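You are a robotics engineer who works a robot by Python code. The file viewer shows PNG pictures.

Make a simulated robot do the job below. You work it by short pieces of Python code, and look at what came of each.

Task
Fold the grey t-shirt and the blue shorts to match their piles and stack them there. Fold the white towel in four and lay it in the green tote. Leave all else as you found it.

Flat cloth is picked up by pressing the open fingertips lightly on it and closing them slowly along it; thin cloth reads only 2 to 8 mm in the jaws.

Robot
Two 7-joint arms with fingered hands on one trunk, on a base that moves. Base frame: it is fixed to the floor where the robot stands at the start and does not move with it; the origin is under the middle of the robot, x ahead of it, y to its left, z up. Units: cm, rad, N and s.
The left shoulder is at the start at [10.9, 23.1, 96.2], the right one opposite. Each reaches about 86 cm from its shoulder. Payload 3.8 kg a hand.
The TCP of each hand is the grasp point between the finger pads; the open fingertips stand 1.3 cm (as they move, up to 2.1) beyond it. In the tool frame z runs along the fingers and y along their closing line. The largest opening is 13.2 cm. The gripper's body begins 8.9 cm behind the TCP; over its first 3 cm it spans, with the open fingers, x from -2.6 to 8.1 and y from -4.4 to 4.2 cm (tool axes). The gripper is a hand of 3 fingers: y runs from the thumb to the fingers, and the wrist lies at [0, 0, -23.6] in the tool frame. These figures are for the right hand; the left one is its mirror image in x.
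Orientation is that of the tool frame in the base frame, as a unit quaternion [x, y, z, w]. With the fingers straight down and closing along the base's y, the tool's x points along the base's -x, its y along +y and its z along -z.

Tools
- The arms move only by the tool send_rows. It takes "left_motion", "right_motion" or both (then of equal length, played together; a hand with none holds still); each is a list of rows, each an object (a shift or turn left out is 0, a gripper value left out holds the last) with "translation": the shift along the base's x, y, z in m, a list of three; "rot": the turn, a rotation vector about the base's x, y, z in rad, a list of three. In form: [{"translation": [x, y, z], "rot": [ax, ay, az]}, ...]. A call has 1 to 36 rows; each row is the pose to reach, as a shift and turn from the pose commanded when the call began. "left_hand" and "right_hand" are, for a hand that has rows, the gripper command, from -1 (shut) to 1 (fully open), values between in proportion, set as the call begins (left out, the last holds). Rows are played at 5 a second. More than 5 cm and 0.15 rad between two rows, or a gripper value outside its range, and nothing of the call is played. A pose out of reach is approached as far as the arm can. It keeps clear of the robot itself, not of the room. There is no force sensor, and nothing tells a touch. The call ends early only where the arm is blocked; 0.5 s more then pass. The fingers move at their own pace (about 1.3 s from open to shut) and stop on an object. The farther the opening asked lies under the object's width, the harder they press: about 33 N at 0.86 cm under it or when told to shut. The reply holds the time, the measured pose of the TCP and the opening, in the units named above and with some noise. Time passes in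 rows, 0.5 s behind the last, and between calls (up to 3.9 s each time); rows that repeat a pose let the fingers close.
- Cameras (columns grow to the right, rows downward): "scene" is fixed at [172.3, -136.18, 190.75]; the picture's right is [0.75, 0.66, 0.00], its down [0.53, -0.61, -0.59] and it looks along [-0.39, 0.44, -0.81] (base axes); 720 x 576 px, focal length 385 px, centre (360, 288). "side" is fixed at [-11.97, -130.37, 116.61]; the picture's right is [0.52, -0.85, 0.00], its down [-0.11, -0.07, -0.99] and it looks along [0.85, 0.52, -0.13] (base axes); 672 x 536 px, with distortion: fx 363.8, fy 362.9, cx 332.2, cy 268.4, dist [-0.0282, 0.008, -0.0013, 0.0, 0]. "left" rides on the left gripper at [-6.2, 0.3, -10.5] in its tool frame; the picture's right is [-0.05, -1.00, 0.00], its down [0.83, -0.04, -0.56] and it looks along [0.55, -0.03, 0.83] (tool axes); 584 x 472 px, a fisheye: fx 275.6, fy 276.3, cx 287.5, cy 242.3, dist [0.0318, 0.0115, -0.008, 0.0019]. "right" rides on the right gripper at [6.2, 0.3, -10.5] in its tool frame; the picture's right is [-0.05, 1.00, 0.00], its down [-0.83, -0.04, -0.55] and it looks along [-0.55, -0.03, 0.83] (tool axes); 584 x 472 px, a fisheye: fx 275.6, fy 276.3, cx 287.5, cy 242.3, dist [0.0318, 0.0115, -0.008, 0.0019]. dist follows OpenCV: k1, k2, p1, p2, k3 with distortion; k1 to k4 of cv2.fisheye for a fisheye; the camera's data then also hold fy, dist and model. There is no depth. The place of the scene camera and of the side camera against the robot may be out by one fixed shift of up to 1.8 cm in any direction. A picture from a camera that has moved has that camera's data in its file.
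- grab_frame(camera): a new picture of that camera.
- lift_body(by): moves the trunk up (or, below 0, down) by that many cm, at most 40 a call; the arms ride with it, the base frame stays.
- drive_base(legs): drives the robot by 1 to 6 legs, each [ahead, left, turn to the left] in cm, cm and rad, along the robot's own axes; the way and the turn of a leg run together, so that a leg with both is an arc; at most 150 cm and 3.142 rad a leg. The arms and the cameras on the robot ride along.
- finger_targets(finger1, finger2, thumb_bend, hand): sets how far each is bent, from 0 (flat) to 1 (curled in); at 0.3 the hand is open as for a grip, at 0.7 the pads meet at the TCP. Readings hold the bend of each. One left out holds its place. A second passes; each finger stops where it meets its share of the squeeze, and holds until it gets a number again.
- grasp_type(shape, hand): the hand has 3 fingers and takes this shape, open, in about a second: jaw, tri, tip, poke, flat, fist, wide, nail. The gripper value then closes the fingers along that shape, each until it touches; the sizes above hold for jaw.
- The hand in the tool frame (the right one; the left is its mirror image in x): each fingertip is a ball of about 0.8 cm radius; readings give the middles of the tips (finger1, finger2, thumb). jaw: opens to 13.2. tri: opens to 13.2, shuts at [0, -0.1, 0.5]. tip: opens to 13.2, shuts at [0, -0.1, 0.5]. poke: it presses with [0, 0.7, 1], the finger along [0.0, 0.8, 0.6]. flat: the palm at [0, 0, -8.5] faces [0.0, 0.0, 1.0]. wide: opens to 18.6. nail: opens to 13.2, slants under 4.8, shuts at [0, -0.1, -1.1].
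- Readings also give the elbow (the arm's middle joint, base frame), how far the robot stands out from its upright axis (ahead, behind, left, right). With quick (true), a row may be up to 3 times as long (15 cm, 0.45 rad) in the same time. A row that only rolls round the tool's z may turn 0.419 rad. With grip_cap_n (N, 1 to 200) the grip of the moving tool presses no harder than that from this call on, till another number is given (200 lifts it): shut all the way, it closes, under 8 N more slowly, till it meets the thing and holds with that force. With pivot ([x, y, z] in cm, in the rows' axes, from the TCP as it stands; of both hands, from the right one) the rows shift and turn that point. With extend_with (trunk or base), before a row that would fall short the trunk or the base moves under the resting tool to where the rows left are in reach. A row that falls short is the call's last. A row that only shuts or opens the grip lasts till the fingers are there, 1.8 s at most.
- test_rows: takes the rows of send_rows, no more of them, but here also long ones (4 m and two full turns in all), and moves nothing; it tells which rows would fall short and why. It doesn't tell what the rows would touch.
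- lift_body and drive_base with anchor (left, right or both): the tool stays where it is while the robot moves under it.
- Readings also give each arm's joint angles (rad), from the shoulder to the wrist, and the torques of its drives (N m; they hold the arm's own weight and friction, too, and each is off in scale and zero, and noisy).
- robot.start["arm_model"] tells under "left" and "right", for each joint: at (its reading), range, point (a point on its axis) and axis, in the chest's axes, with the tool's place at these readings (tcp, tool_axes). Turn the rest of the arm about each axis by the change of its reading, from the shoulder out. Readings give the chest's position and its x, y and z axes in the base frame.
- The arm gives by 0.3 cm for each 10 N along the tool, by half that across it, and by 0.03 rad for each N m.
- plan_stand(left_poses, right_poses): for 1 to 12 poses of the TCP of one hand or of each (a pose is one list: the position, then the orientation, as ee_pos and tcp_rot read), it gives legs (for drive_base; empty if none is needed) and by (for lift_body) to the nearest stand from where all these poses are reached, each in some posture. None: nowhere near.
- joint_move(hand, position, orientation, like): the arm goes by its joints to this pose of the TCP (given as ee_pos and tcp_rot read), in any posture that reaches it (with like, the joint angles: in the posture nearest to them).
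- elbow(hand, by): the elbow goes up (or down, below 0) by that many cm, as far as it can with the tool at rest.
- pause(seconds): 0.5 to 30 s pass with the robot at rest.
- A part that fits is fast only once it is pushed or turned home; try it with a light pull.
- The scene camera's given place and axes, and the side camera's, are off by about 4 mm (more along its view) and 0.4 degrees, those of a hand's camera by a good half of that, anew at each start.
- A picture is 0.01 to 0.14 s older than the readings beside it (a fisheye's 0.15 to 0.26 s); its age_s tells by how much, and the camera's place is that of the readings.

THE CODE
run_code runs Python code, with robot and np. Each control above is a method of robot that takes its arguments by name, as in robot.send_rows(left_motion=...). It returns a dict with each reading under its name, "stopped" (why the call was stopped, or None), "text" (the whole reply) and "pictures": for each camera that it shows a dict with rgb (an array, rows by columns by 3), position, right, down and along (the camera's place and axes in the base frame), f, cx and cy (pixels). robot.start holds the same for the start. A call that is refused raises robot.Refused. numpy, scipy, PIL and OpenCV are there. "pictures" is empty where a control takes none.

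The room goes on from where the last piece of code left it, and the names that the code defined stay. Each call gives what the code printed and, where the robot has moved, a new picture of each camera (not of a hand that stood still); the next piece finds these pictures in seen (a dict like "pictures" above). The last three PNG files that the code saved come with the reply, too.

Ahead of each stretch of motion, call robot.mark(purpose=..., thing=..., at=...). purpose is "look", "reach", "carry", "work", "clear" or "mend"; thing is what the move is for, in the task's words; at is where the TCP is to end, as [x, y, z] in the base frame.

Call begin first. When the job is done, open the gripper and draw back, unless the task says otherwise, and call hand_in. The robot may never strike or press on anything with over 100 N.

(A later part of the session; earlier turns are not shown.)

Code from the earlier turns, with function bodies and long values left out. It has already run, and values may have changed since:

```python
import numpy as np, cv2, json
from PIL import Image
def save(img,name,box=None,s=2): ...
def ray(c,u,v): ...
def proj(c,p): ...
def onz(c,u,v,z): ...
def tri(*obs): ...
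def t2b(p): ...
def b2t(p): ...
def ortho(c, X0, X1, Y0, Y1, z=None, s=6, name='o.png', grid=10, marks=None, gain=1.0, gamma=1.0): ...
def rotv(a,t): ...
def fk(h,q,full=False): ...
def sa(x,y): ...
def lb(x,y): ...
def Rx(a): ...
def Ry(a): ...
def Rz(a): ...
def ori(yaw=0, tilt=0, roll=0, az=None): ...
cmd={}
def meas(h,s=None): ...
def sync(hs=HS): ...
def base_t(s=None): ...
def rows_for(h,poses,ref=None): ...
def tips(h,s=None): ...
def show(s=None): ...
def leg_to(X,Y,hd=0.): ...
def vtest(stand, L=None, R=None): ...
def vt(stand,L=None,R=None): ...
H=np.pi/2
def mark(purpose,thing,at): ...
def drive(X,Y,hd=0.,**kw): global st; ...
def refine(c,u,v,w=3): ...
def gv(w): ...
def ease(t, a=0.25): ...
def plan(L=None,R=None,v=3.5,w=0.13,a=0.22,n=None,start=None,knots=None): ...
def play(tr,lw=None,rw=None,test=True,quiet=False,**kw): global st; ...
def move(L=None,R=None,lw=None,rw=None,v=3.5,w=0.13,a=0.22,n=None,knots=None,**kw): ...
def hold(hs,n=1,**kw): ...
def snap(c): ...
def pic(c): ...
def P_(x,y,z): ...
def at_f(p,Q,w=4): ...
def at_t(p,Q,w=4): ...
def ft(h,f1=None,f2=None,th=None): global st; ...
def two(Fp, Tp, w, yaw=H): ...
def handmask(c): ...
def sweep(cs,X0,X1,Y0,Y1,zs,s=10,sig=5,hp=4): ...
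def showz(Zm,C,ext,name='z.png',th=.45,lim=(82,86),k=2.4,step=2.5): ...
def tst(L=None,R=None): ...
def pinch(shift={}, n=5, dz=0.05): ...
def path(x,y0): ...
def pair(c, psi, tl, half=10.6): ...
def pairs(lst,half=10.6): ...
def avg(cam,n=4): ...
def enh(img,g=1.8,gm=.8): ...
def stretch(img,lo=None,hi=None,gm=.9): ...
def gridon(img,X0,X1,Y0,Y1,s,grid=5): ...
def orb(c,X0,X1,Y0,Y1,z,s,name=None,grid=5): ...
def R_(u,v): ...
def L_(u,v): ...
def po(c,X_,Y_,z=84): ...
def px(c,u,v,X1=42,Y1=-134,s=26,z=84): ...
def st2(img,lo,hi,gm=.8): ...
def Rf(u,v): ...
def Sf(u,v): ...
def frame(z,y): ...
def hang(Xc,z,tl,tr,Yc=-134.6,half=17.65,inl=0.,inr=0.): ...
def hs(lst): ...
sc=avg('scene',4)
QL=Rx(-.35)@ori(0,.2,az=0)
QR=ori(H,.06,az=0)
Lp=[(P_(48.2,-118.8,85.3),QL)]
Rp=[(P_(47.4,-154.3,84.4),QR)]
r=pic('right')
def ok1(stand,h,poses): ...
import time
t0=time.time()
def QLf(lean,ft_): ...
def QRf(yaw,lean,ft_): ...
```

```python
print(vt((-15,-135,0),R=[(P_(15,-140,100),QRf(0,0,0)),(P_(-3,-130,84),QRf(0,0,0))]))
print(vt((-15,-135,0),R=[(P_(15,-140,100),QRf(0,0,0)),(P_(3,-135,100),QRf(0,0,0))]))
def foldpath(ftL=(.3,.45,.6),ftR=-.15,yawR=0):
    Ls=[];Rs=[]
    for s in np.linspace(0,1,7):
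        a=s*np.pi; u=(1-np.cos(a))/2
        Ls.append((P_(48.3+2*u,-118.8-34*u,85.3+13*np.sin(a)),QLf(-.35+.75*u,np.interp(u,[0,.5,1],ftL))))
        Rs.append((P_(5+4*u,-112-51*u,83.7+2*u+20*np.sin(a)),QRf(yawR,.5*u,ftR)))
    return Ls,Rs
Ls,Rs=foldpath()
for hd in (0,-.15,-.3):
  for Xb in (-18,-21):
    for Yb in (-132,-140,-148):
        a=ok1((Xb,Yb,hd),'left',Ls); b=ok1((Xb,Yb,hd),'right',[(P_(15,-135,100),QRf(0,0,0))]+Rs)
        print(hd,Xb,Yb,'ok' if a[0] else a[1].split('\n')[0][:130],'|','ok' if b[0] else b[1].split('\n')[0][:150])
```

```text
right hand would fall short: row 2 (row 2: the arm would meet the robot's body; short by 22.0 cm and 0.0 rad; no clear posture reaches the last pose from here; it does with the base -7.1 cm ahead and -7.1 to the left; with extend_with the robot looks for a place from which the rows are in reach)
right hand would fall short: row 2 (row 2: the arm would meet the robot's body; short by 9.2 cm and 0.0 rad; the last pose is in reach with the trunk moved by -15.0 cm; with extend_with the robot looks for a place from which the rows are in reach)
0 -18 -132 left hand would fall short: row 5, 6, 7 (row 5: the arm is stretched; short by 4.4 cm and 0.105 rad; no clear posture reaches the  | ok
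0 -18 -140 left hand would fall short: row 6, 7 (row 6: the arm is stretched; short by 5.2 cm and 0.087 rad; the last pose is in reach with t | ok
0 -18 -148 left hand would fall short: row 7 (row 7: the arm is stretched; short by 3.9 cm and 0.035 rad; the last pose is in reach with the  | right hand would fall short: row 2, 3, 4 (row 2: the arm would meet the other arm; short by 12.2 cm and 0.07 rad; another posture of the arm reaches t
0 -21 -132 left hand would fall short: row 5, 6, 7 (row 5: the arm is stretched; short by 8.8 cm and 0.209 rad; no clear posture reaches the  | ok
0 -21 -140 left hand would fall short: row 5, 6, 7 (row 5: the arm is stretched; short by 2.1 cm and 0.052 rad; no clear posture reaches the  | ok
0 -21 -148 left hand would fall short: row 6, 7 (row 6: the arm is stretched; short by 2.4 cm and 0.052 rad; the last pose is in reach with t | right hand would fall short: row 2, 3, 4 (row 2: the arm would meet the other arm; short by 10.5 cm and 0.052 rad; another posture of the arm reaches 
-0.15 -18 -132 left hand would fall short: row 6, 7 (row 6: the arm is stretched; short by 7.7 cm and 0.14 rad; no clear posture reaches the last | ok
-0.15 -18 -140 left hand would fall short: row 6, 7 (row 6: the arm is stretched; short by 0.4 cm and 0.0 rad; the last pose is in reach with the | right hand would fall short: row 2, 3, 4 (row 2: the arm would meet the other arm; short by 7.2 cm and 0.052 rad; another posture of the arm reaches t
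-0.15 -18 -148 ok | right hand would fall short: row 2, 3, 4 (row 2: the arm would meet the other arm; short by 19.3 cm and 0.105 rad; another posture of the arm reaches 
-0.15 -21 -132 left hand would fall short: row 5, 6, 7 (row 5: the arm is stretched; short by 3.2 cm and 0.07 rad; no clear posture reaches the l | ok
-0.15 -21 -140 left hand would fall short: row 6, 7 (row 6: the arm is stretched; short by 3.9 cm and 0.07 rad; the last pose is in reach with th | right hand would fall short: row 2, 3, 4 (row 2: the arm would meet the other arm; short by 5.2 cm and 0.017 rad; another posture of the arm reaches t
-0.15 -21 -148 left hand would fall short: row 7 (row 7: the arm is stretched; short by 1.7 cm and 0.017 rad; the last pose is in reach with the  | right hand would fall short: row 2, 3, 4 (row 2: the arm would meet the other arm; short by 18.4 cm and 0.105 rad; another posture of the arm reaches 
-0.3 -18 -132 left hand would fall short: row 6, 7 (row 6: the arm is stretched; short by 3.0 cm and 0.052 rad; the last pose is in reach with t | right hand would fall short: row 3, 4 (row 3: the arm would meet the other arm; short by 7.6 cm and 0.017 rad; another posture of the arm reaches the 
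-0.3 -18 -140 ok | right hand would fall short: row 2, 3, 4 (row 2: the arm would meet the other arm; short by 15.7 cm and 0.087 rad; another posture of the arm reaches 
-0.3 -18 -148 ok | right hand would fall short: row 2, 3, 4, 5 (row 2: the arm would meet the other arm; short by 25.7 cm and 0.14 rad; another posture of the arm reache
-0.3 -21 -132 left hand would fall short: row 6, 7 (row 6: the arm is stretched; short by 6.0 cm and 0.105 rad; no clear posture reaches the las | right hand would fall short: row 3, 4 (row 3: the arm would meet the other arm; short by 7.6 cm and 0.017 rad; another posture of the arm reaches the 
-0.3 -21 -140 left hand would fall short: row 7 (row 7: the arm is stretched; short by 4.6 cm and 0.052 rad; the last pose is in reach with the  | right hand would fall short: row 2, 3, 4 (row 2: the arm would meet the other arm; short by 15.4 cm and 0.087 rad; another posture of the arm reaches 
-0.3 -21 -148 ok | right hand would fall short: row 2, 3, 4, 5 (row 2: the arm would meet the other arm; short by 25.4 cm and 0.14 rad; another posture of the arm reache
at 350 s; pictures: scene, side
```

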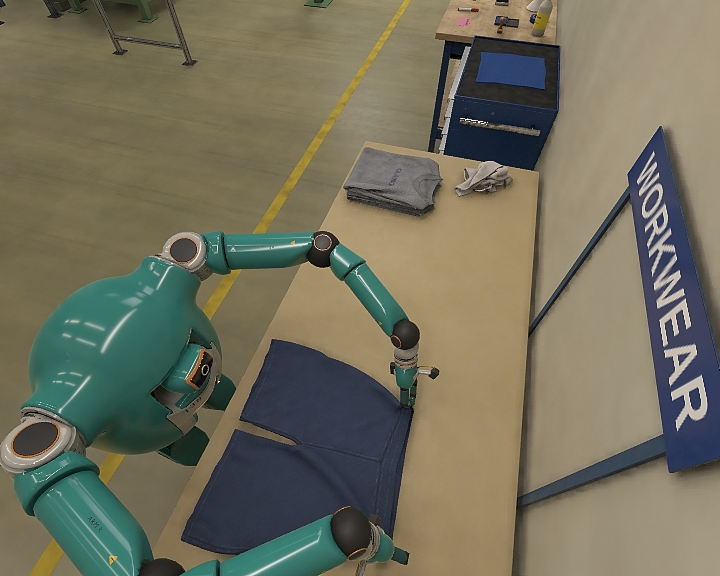

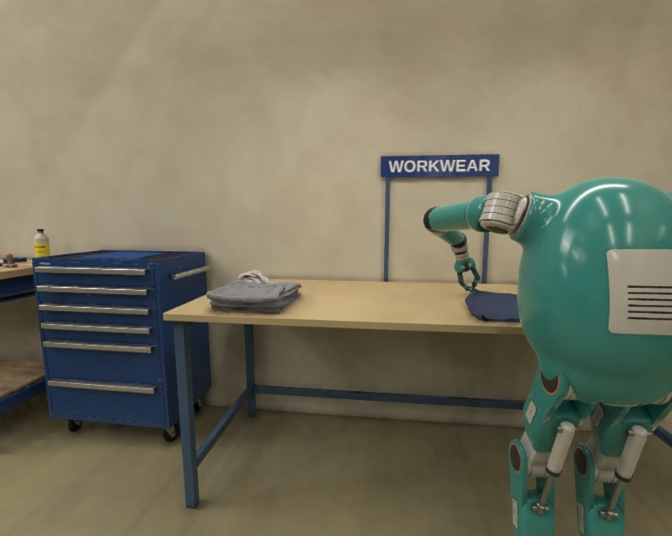

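```python
for ftR in (-.15,-.3):
    Ls,Rs=foldpath(ftL=(.2,.35,.45),ftR=ftR)
    pre=[(P_(25,-135,98),QRf(.7,0,0)),(P_(7,-113,91),QRf(0,0,ftR))]
    print(ftR,tst([cmd['left']]*2+Ls[:4],pre+Rs[:4]))
    for stand in ((-17,-158,0),(-17,-162,0),(-18,-156,-.1)):
        print(stand,vt(stand,Ls[3:],Rs[3:]))
```

```text
-0.15 every row is in reach
(-17, -158, 0) right hand would fall short: row 3 (row 3: the arm would meet the robot's body; short by 5.9 cm and 0.052 rad; another posture of the arm reaches the last pose; with extend_with the robot looks for a place from which the rows are in reach)
(-17, -162, 0) right hand would fall short: row 3, 4 (row 3: the arm would meet the robot's body; short by 3.8 cm and 0.035 rad; another posture of the arm reaches the last pose; with extend_with the robot looks for a place from which the rows are in reach)
(-18, -156, -0.1) every row is in reach
-0.3 every row is in reach
(-17, -158, 0) every row is in reach
(-17, -162, 0) every row is in reach
(-18, -156, -0.1) every row is in reach
at 350 s; pictures: scene, side
```

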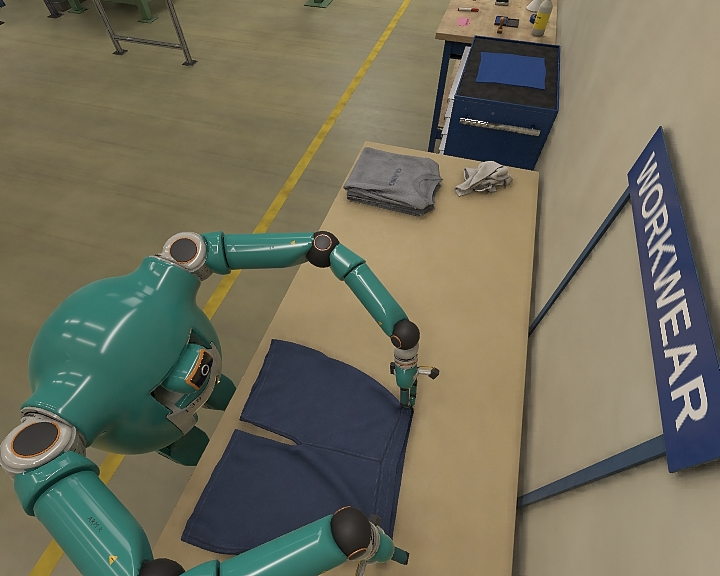

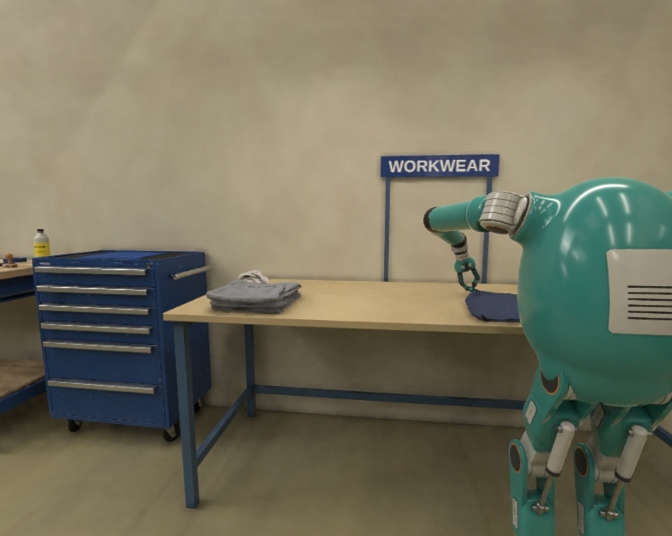

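```python
mark('reach','blue shorts',(5,-111.5,83.6))
move(R=[(P_(27,-135,98),QRf(.7,0,0)),(P_(6,-111.5,89),QRf(0,0,-.15))],rw=3)
sc=avg('scene',6); r=avg('right',4); sc_s5=sc
orb(sc,-5,58,-172,-102,82.7,15,'a.png')
orb(r,-3,22,-125,-100,82.7,36,'b.png',grid=2)
```

```text
t 355.5 stopped None base [ -15.37 -135.38    0.  ] chest z 116.65
  left p [  48.36 -118.9    85.35] err [ 0.16 -0.1   0.05] rerr 0.008 w 0.01 tipz [84.91 84.46 85.11] 
     q [ 1.57  0.85 -1.53  1.12 -1.24  0.92 -1.06] tau [17.67  6.35  6.16 -1.13  0.18 -0.3  -0.13] elb [ 18.36 -97.79 115.95]
  right p [   5.99 -111.55   88.92] err [-0.01 -0.05 -0.08] rerr 0.004 w 3.0 tipz [88.65 88.2  88.47] 
     q [ 1.87 -0.14 -1.38  1.36  1.68 -1.41  0.29] tau [10.82  4.6   7.24  1.51 -0.07  0.16  0.04] elb [  15.58 -140.51  116.11]
at 355 s; pictures: scene, right, side, a.png, b.png
```

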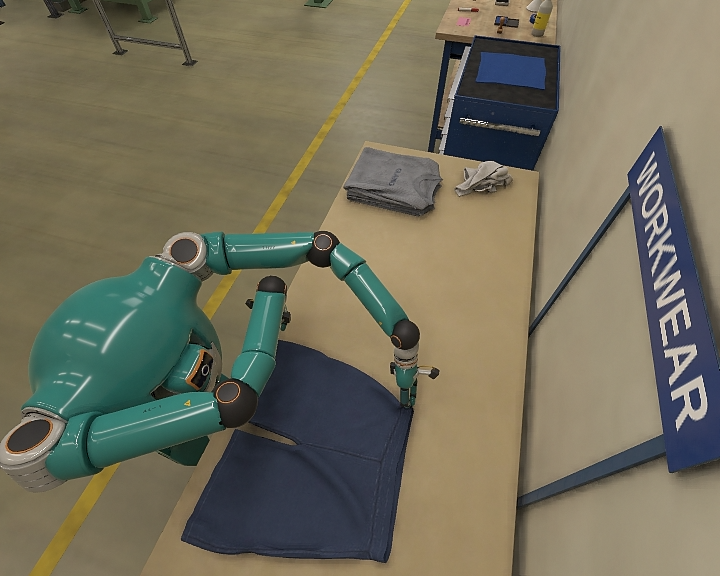

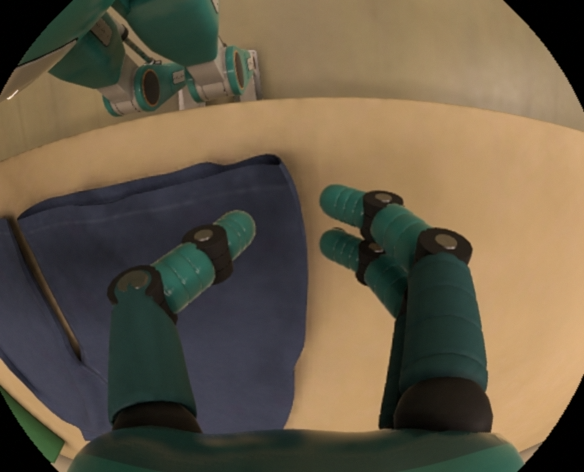

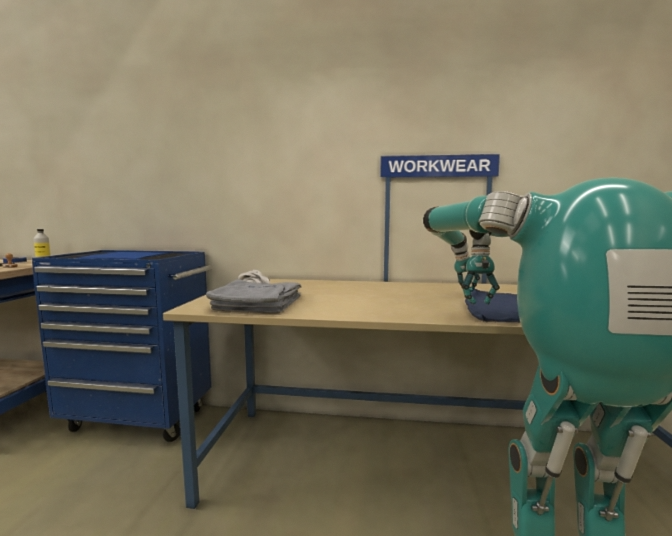

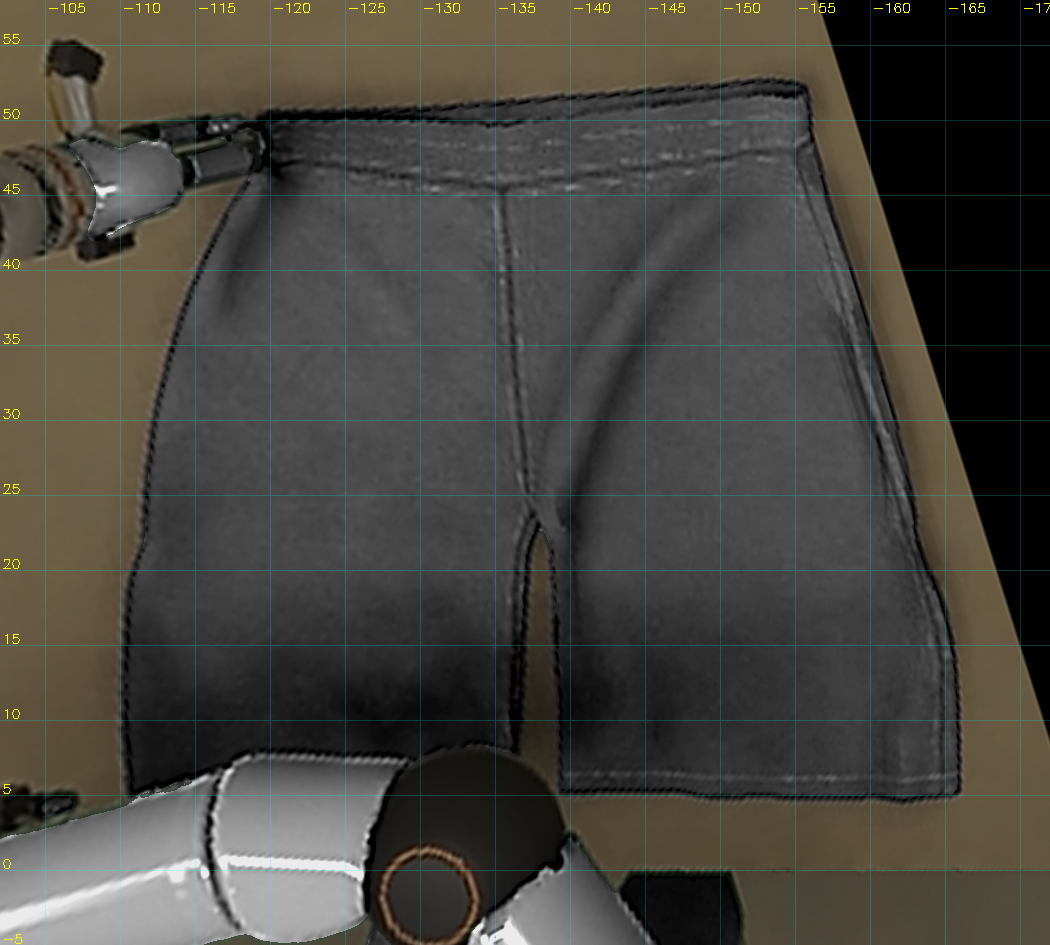

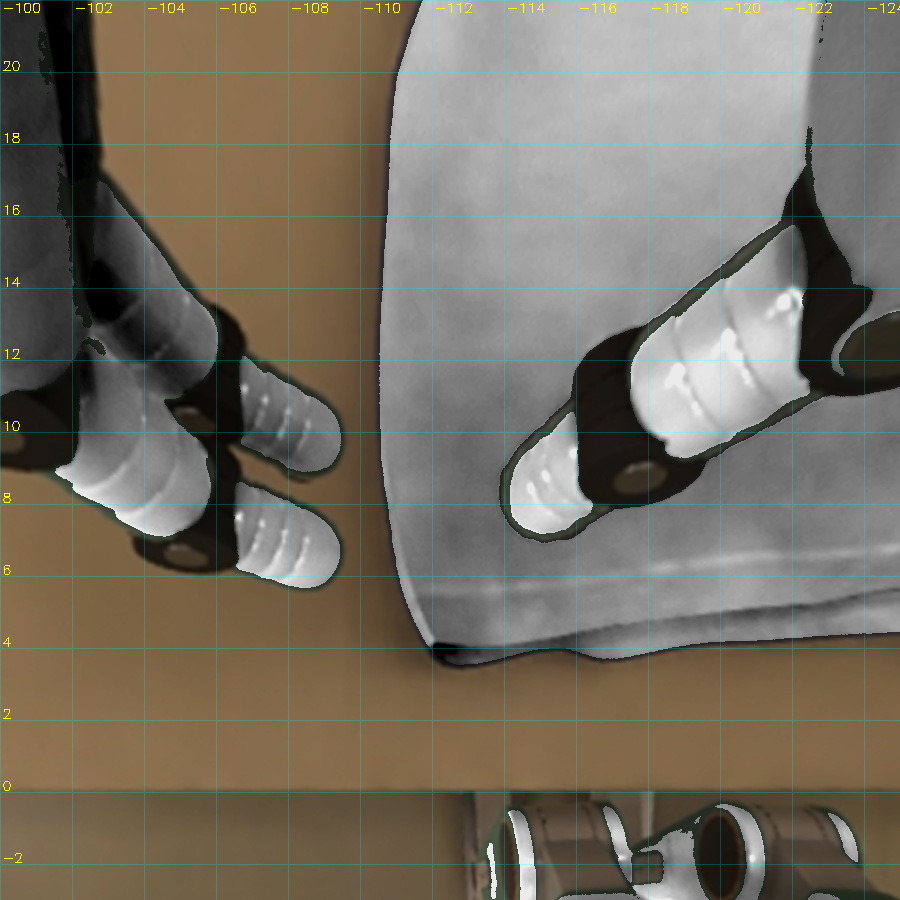

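```python
Q=Rx(-.04)@ori(0,-.12,az=0)
p=at_f((5.9,-109.75,83.2),Q,2.5)
move(R=[p],rw=2.5,v=2,n=4,quiet=True); print(tips('right'))
pinch({'right':(0,-.9,0)},n=4,dz=0)
r=pic('right'); save(st2(r['rgb'],10,130),'a.png',(150,80,450,340),3)
```

```text
[[   4.7  -109.98   83.34]
 [   7.05 -109.94   82.99]
 [   5.87 -114.07   83.47]]
[0.01]
t 358.7 stopped None base [ -15.37 -135.38    0.  ] chest z 116.64
  left p [  48.33 -118.81   85.31] err [ 0.13 -0.01  0.01] rerr 0.008 w 0.01 tipz [84.87 84.42 85.07] 
     q [ 1.57  0.85 -1.53  1.12 -1.24  0.92 -1.06] tau [18.18  6.26  6.33 -0.88  0.12 -0.29 -0.11] elb [ 18.36 -97.79 115.95]
  right p [   6.07 -112.69   83.71] err [ 0.11  0.04 -0.07] rerr 0.006 w 0.01 tipz [83.25 82.99 83.26] 
     q [ 1.82 -0.17 -1.5   1.35  1.62 -1.35  0.3 ] tau [10.3   4.23  7.    1.53  0.06  0.   -0.07] elb [  15.32 -140.51  113.6 ]
at 359 s; pictures: scene, right, side, a.png
```

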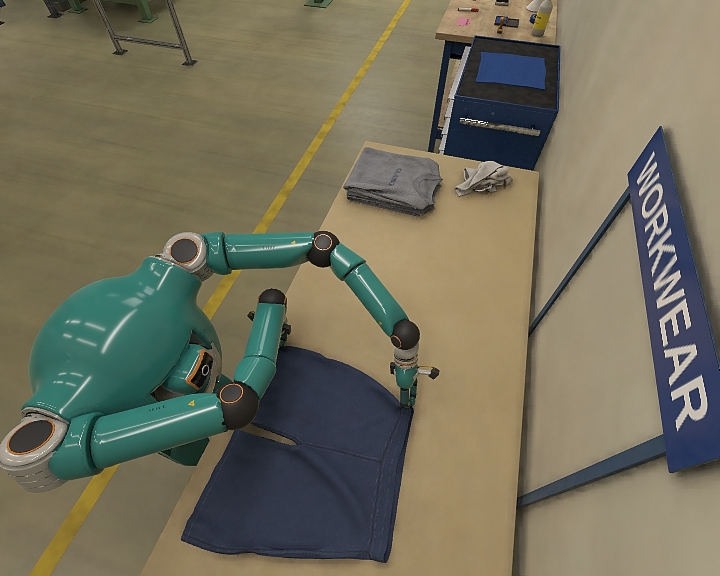

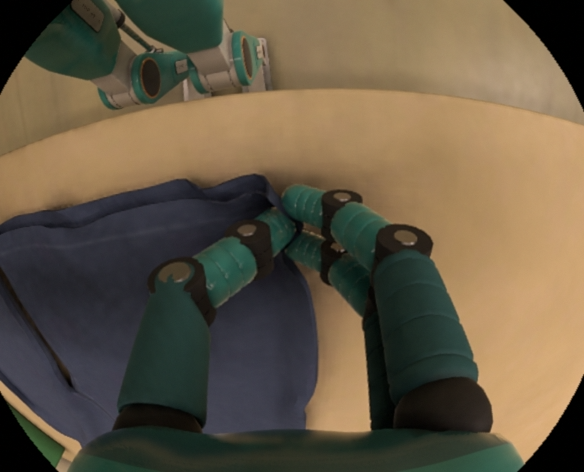

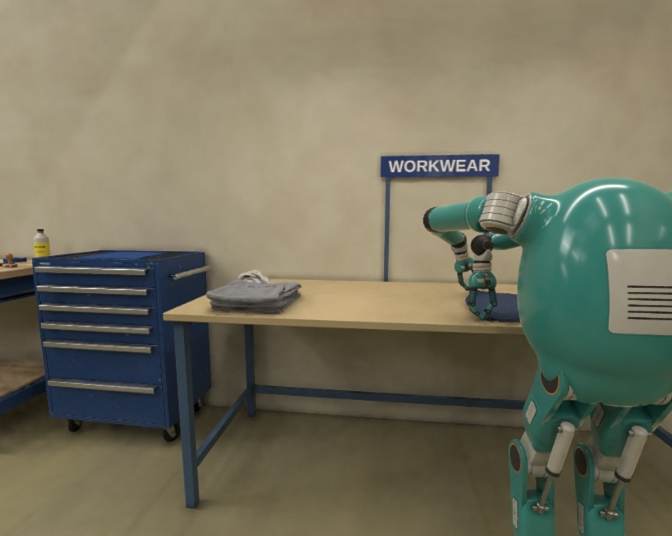

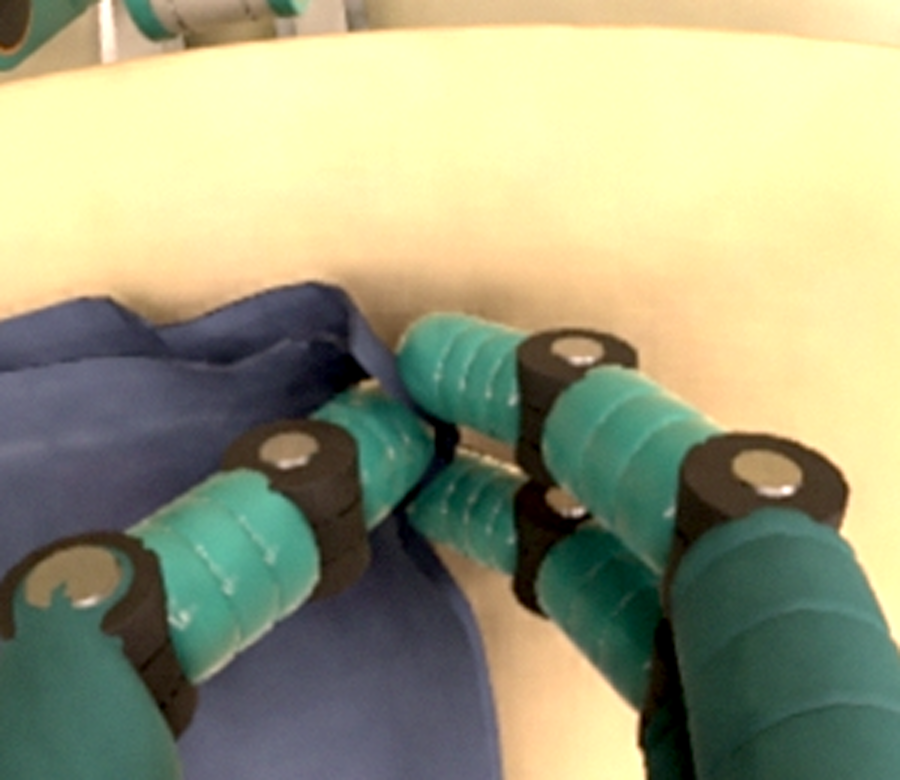

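```python
def fp(a):
    u=(1-np.cos(a))/2; s=np.sin(a)
    L=(P_(48.3+2.2*u,-118.8-35.2*u,85.3+13.2*s+.5*u),QLf(-.35+.8*u,np.interp(u,[0,.5,1],(.2,.35,.45))))
    R=(P_(6.0+1.2*u,-112.7-51.3*u,83.8+2*u+20.5*s),QRf(0,-.04+.55*u,np.interp(u,[0,.3,1],(-.12,-.3,-.3))))
    return L,R
def fps(As): w=[fp(a) for a in As]; return dict(L=[x[0] for x in w],R=[x[1] for x in w])
mark('work','blue shorts',fp(np.pi)[1][0])
move(**fps([.25,.5]),v=3,quiet=True)
r=pic('right'); save(st2(r['rgb'],10,130),'a.png',None,2)
```

```text
at 361 s; pictures: scene, right, left, side, a.png
```

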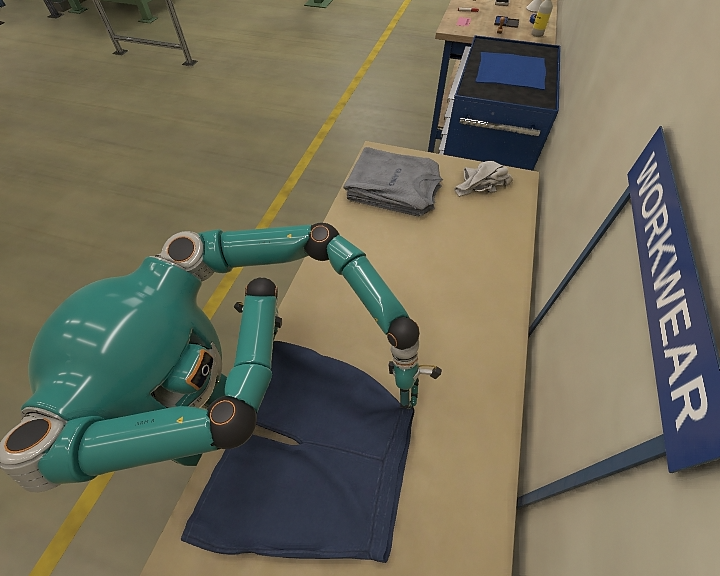

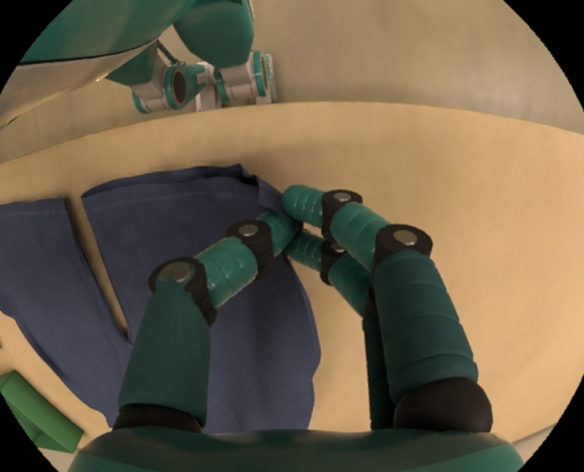

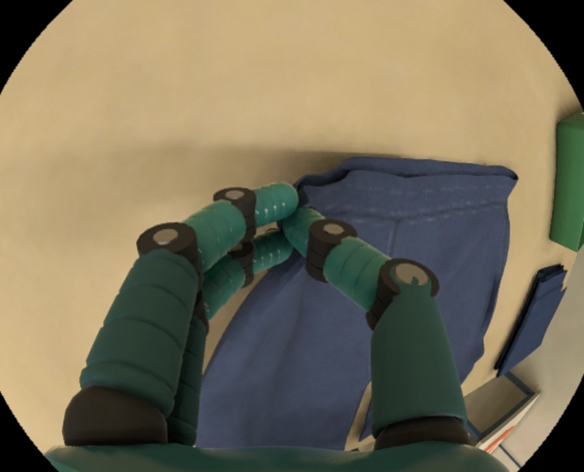

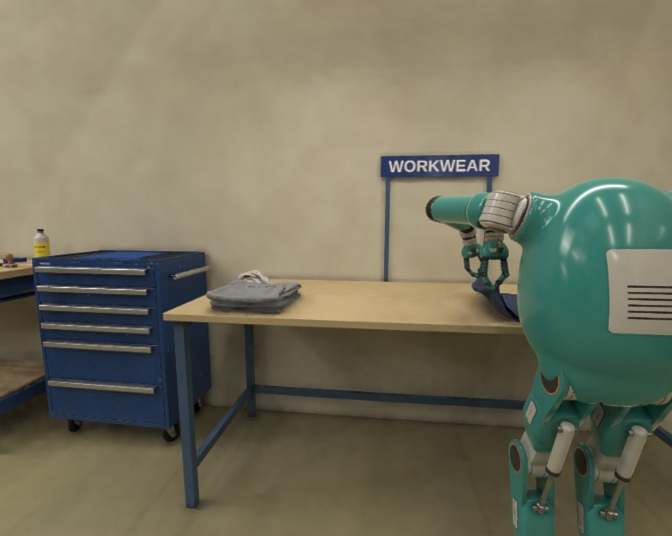

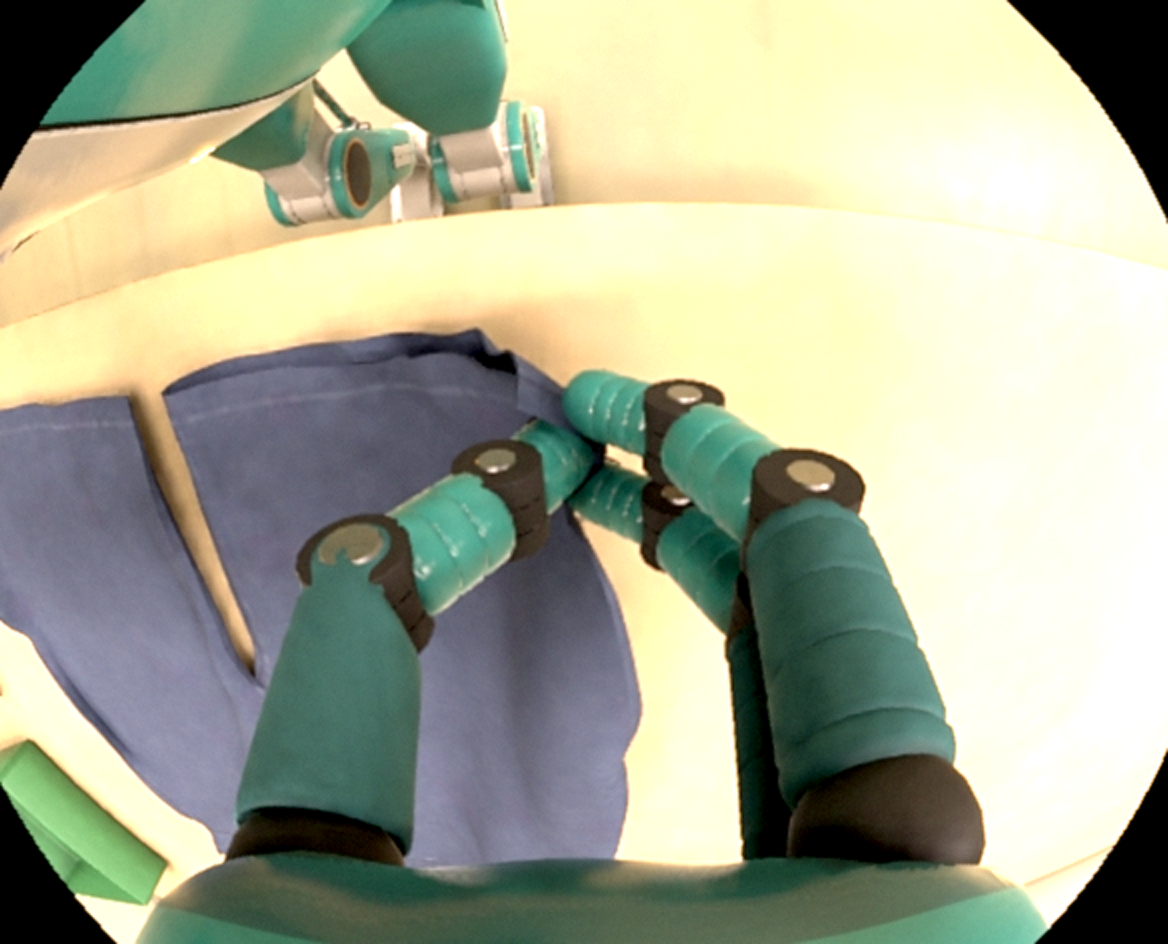

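```python
def fp(a):
    u=(1-np.cos(a))/2; s=np.sin(a)
    L=(P_(48.3+2.2*u,-118.8-35.2*u,85.3+13.4*s+.5*u),QLf(-.35+.8*u,np.interp(u,[0,.5,1],(.2,.35,.45))))
    R=(P_(6.0+1.2*u+.7*s,-112.7-51.3*u,83.8+2*u+20.5*s+2.7*s**3),QRf(0,-.04+.55*u,np.interp(u,[0,.3,1],(-.12,-.3,-.3))))
    return L,R
pp=fps([.8,1.1,1.35,1.6]); print(tst(**pp))
move(**pp,v=3.2)
print(vt((-17.5,-160,0),**fps([1.6,2,2.4,2.8,3.1])))
sc=pic('scene'); save(st2(sc['rgb'],10,110),'b.png',(160,340,440,576),3.5)
```

```text
every row is in reach
t 363.6 stopped None base [ -15.37 -135.38    0.  ] chest z 116.64
  left p [  49.56 -136.92   98.95] err [ 0.13 -0.01 -0.  ] rerr 0.005 w 0.01 tipz [98.81 97.99 98.44] 
     q [ 2.02  0.35 -1.69  0.86 -1.45  1.25 -0.64] tau [18.66  6.91  4.51 -2.59 -0.53 -0.34 -0.06] elb [  20.12 -117.08  124.38]
  right p [   7.47 -139.    107.94] err [ 0.15  0.1  -0.08] rerr 0.007 w 0.01 tipz [107.92 107.17 107.38] 
     q [ 1.66  0.88 -0.83  2.27  2.13 -1.55  0.23] tau [10.91  3.79  6.51 -0.12  0.2   0.27 -0.06] elb [  18.09 -172.52  120.35]
every row is in reach
at 364 s; pictures: scene, right, left, side, b.png
```

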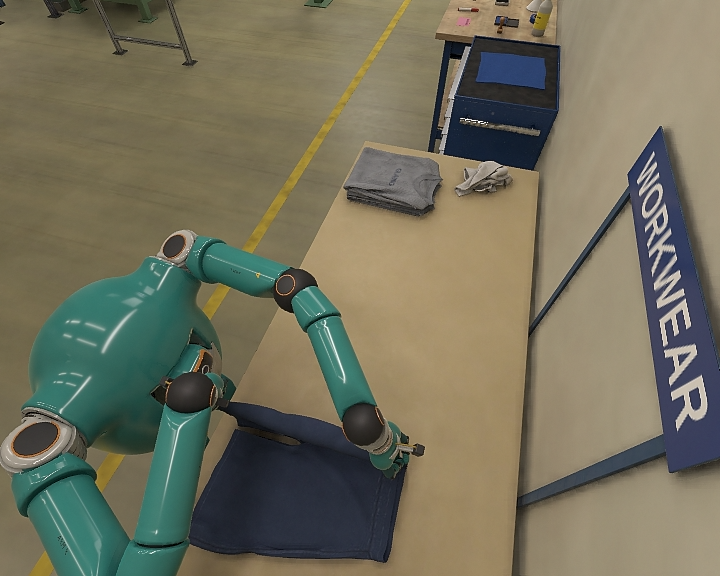

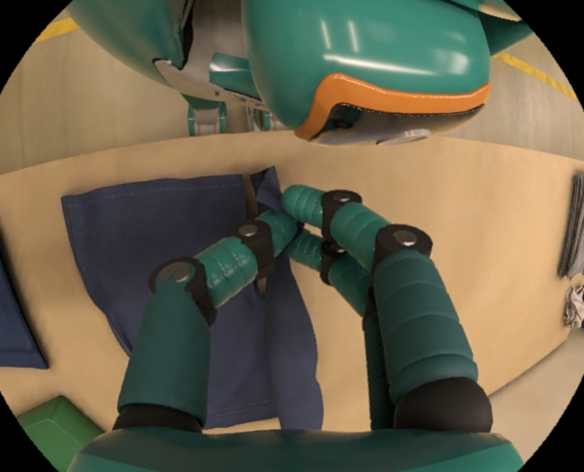

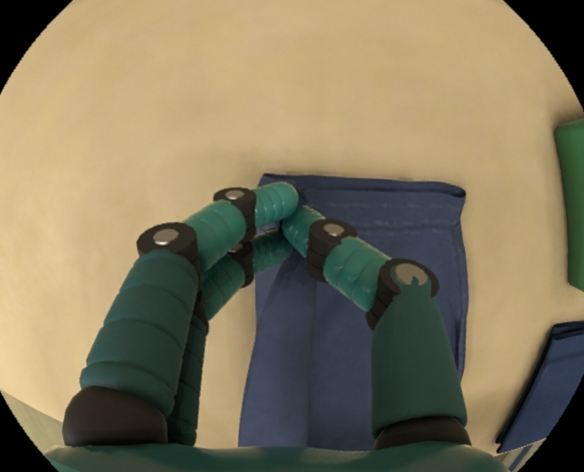

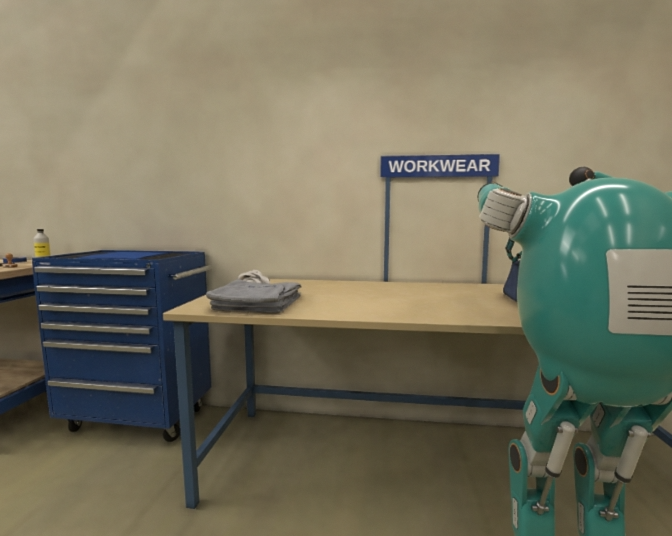

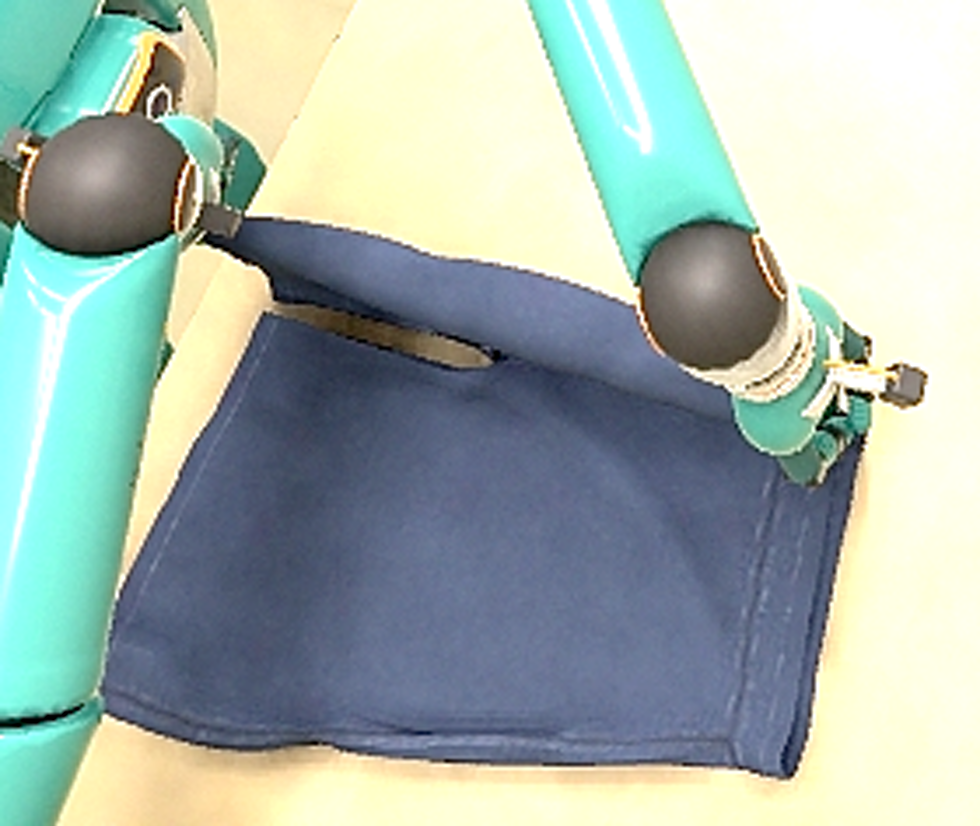

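```python
st=robot.drive_base(legs=[[-2.4,-4,0],[0,-21,0]],anchor='both'); sync(); show()
pp=fps([1.9,2.2,2.5,2.75]); print(tst(**pp))
move(**pp,v=3)
sc=avg('scene',3); orb(sc,-5,58,-172,-122,83.3,15,'a.png')
Image.fromarray(np.hstack([st2(pic('left')['rgb'],10,150),st2(pic('right')['rgb'],10,130)])).resize((1752,708)).save('b.png')
```

```text
t 370.4 stopped None base [ -17.83 -160.23    0.  ] chest z 116.66
  left p [  49.57 -136.95   98.81] err [0. 0. 0.] rerr 0.000 w 0.01 tipz [98.67 97.85 98.3 ] 
     q [ 1.91  0.91 -1.72  1.16 -1.46  1.13 -0.92] tau [17.91  4.28  6.11 -2.93 -0.28 -0.29 -0.14] elb [  15.22 -124.44  125.5 ]
  right p [   7.48 -139.11  108.01] err [0. 0. 0.] rerr 0.000 w 0.01 tipz [107.99 107.24 107.45] 
     q [ 1.97  0.17 -1.05  1.49  1.94 -1.5   0.17] tau [12.92  5.67  8.33  1.58  0.36  0.4   0.01] elb [  16.93 -173.82  123.  ]
every row is in reach
t 373.8 stopped None base [ -17.83 -160.24    0.  ] chest z 116.5
  left p [  50.2  -152.77   91.06] err [-0.22 -0.1   0.16] rerr 0.009 w 0.01 tipz [91.16 90.22 90.38] 
     q [ 1.89  0.28 -1.87  0.79 -1.71  1.25 -0.65] tau [19.56  6.43  3.1  -3.5  -0.93 -0.12 -0.07] elb [  18.5  -142.89  119.17]
  right p [   7.45 -161.98   93.54] err [ 0.03  0.07 -0.16] rerr 0.003 w 0.01 tipz [93.64 92.96 92.91] 
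     q [ 1.26  0.91 -1.02  2.31  1.69 -1.24 -0.08] tau [10.44  4.27  6.69  3.37  0.44  0.31 -0.01] elb [  12.47 -202.13  109.49]
at 374 s; pictures: scene, right, left, side, a.png, b.png
```

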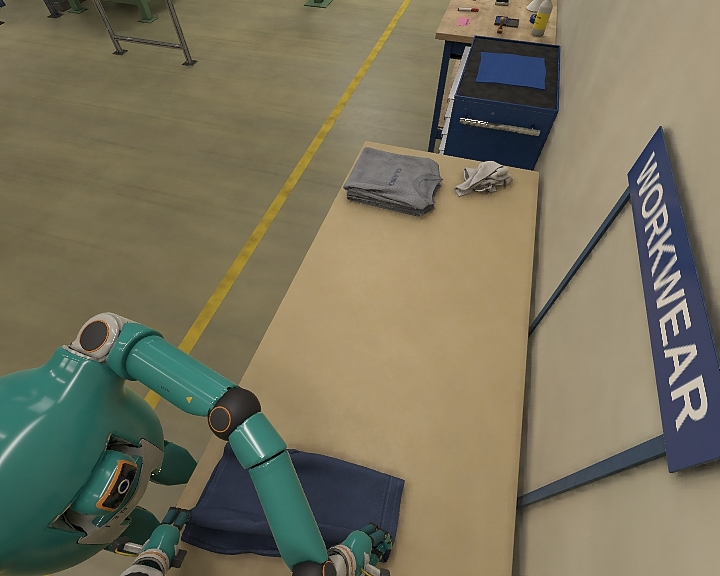

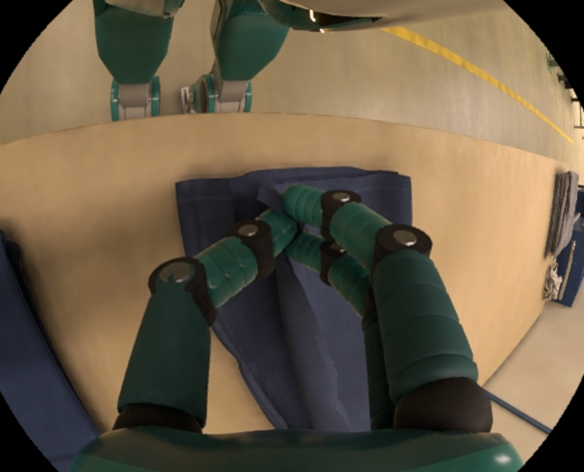

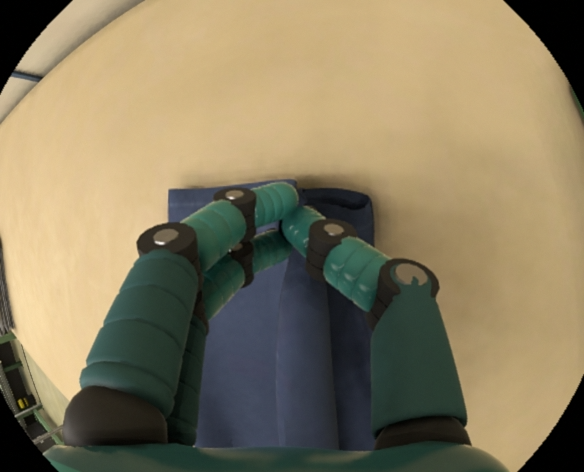

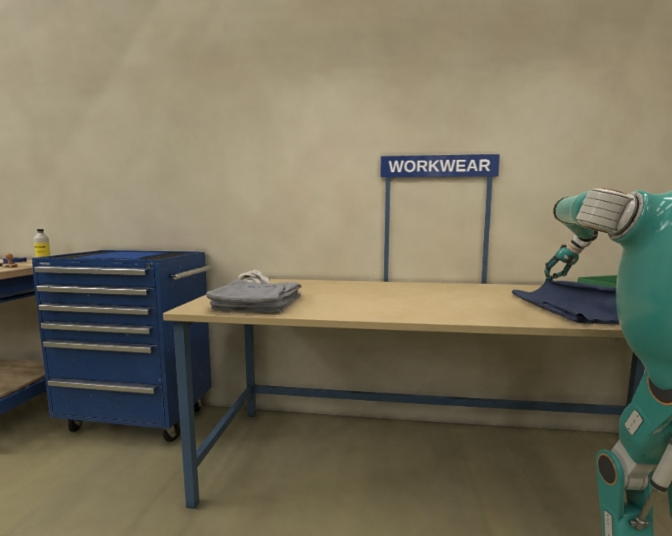

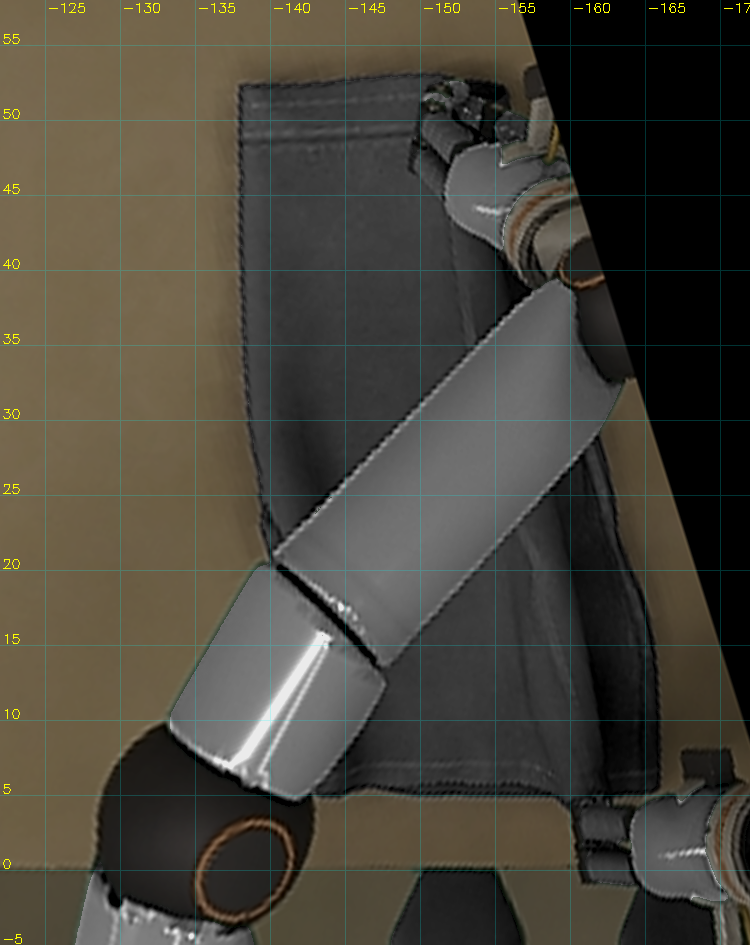

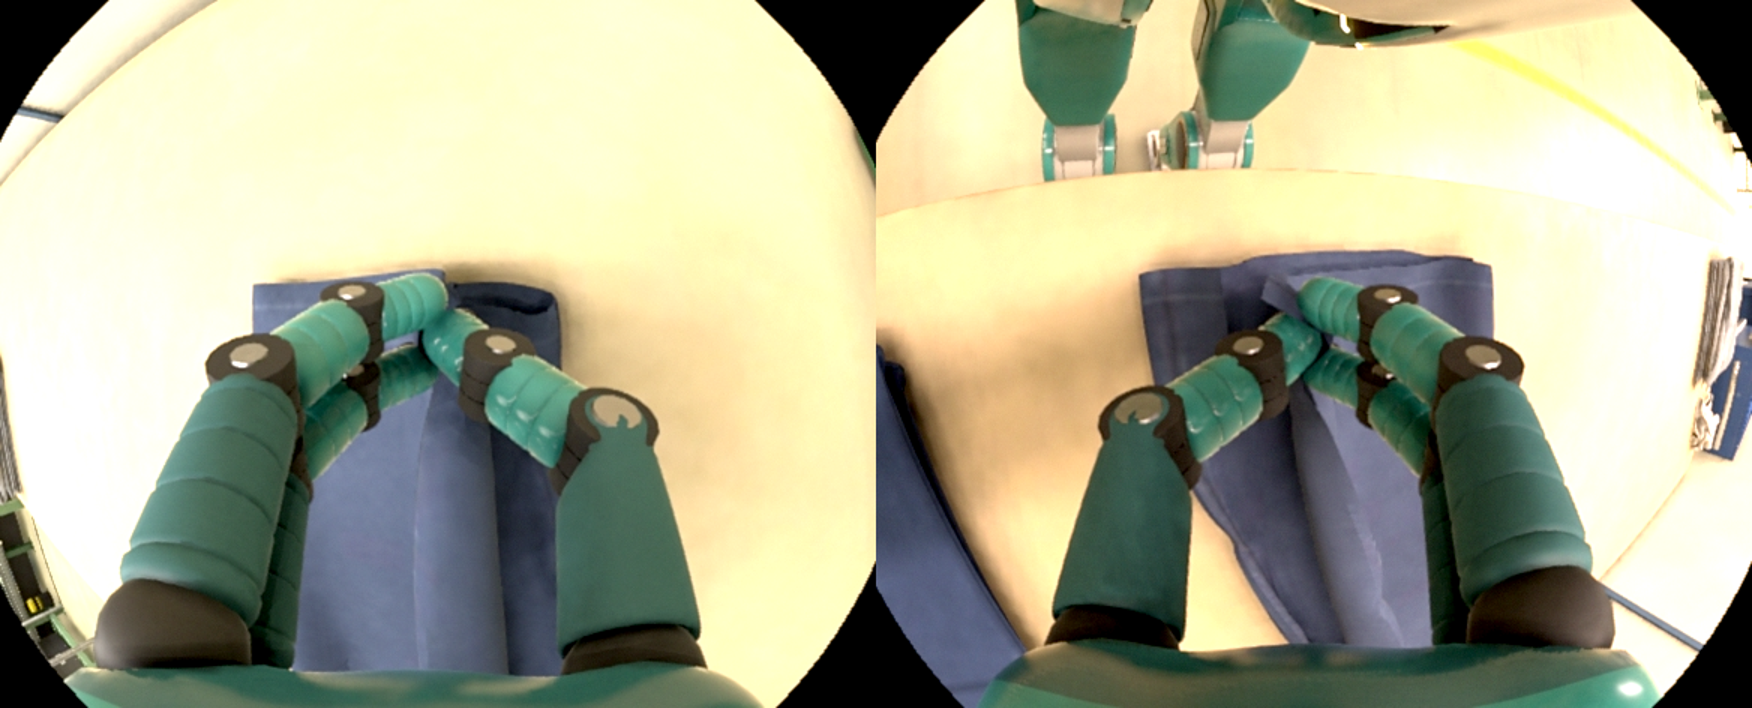

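```python
r=avg('right',4); l=avg('left',4)
a=gridon(st2(ortho(r,-2,30,-172,-130,z=83.2,s=20,name=None,grid=0),10,120),-2,30,-172,-130,20)
b=gridon(st2(ortho(l,26,58,-172,-130,z=83.4,s=20,name=None,grid=0),10,150),26,58,-172,-130,20)
Image.fromarray(np.vstack([b,a])).save('a.png')
```

```text
at 374 s; pictures: a.png
```

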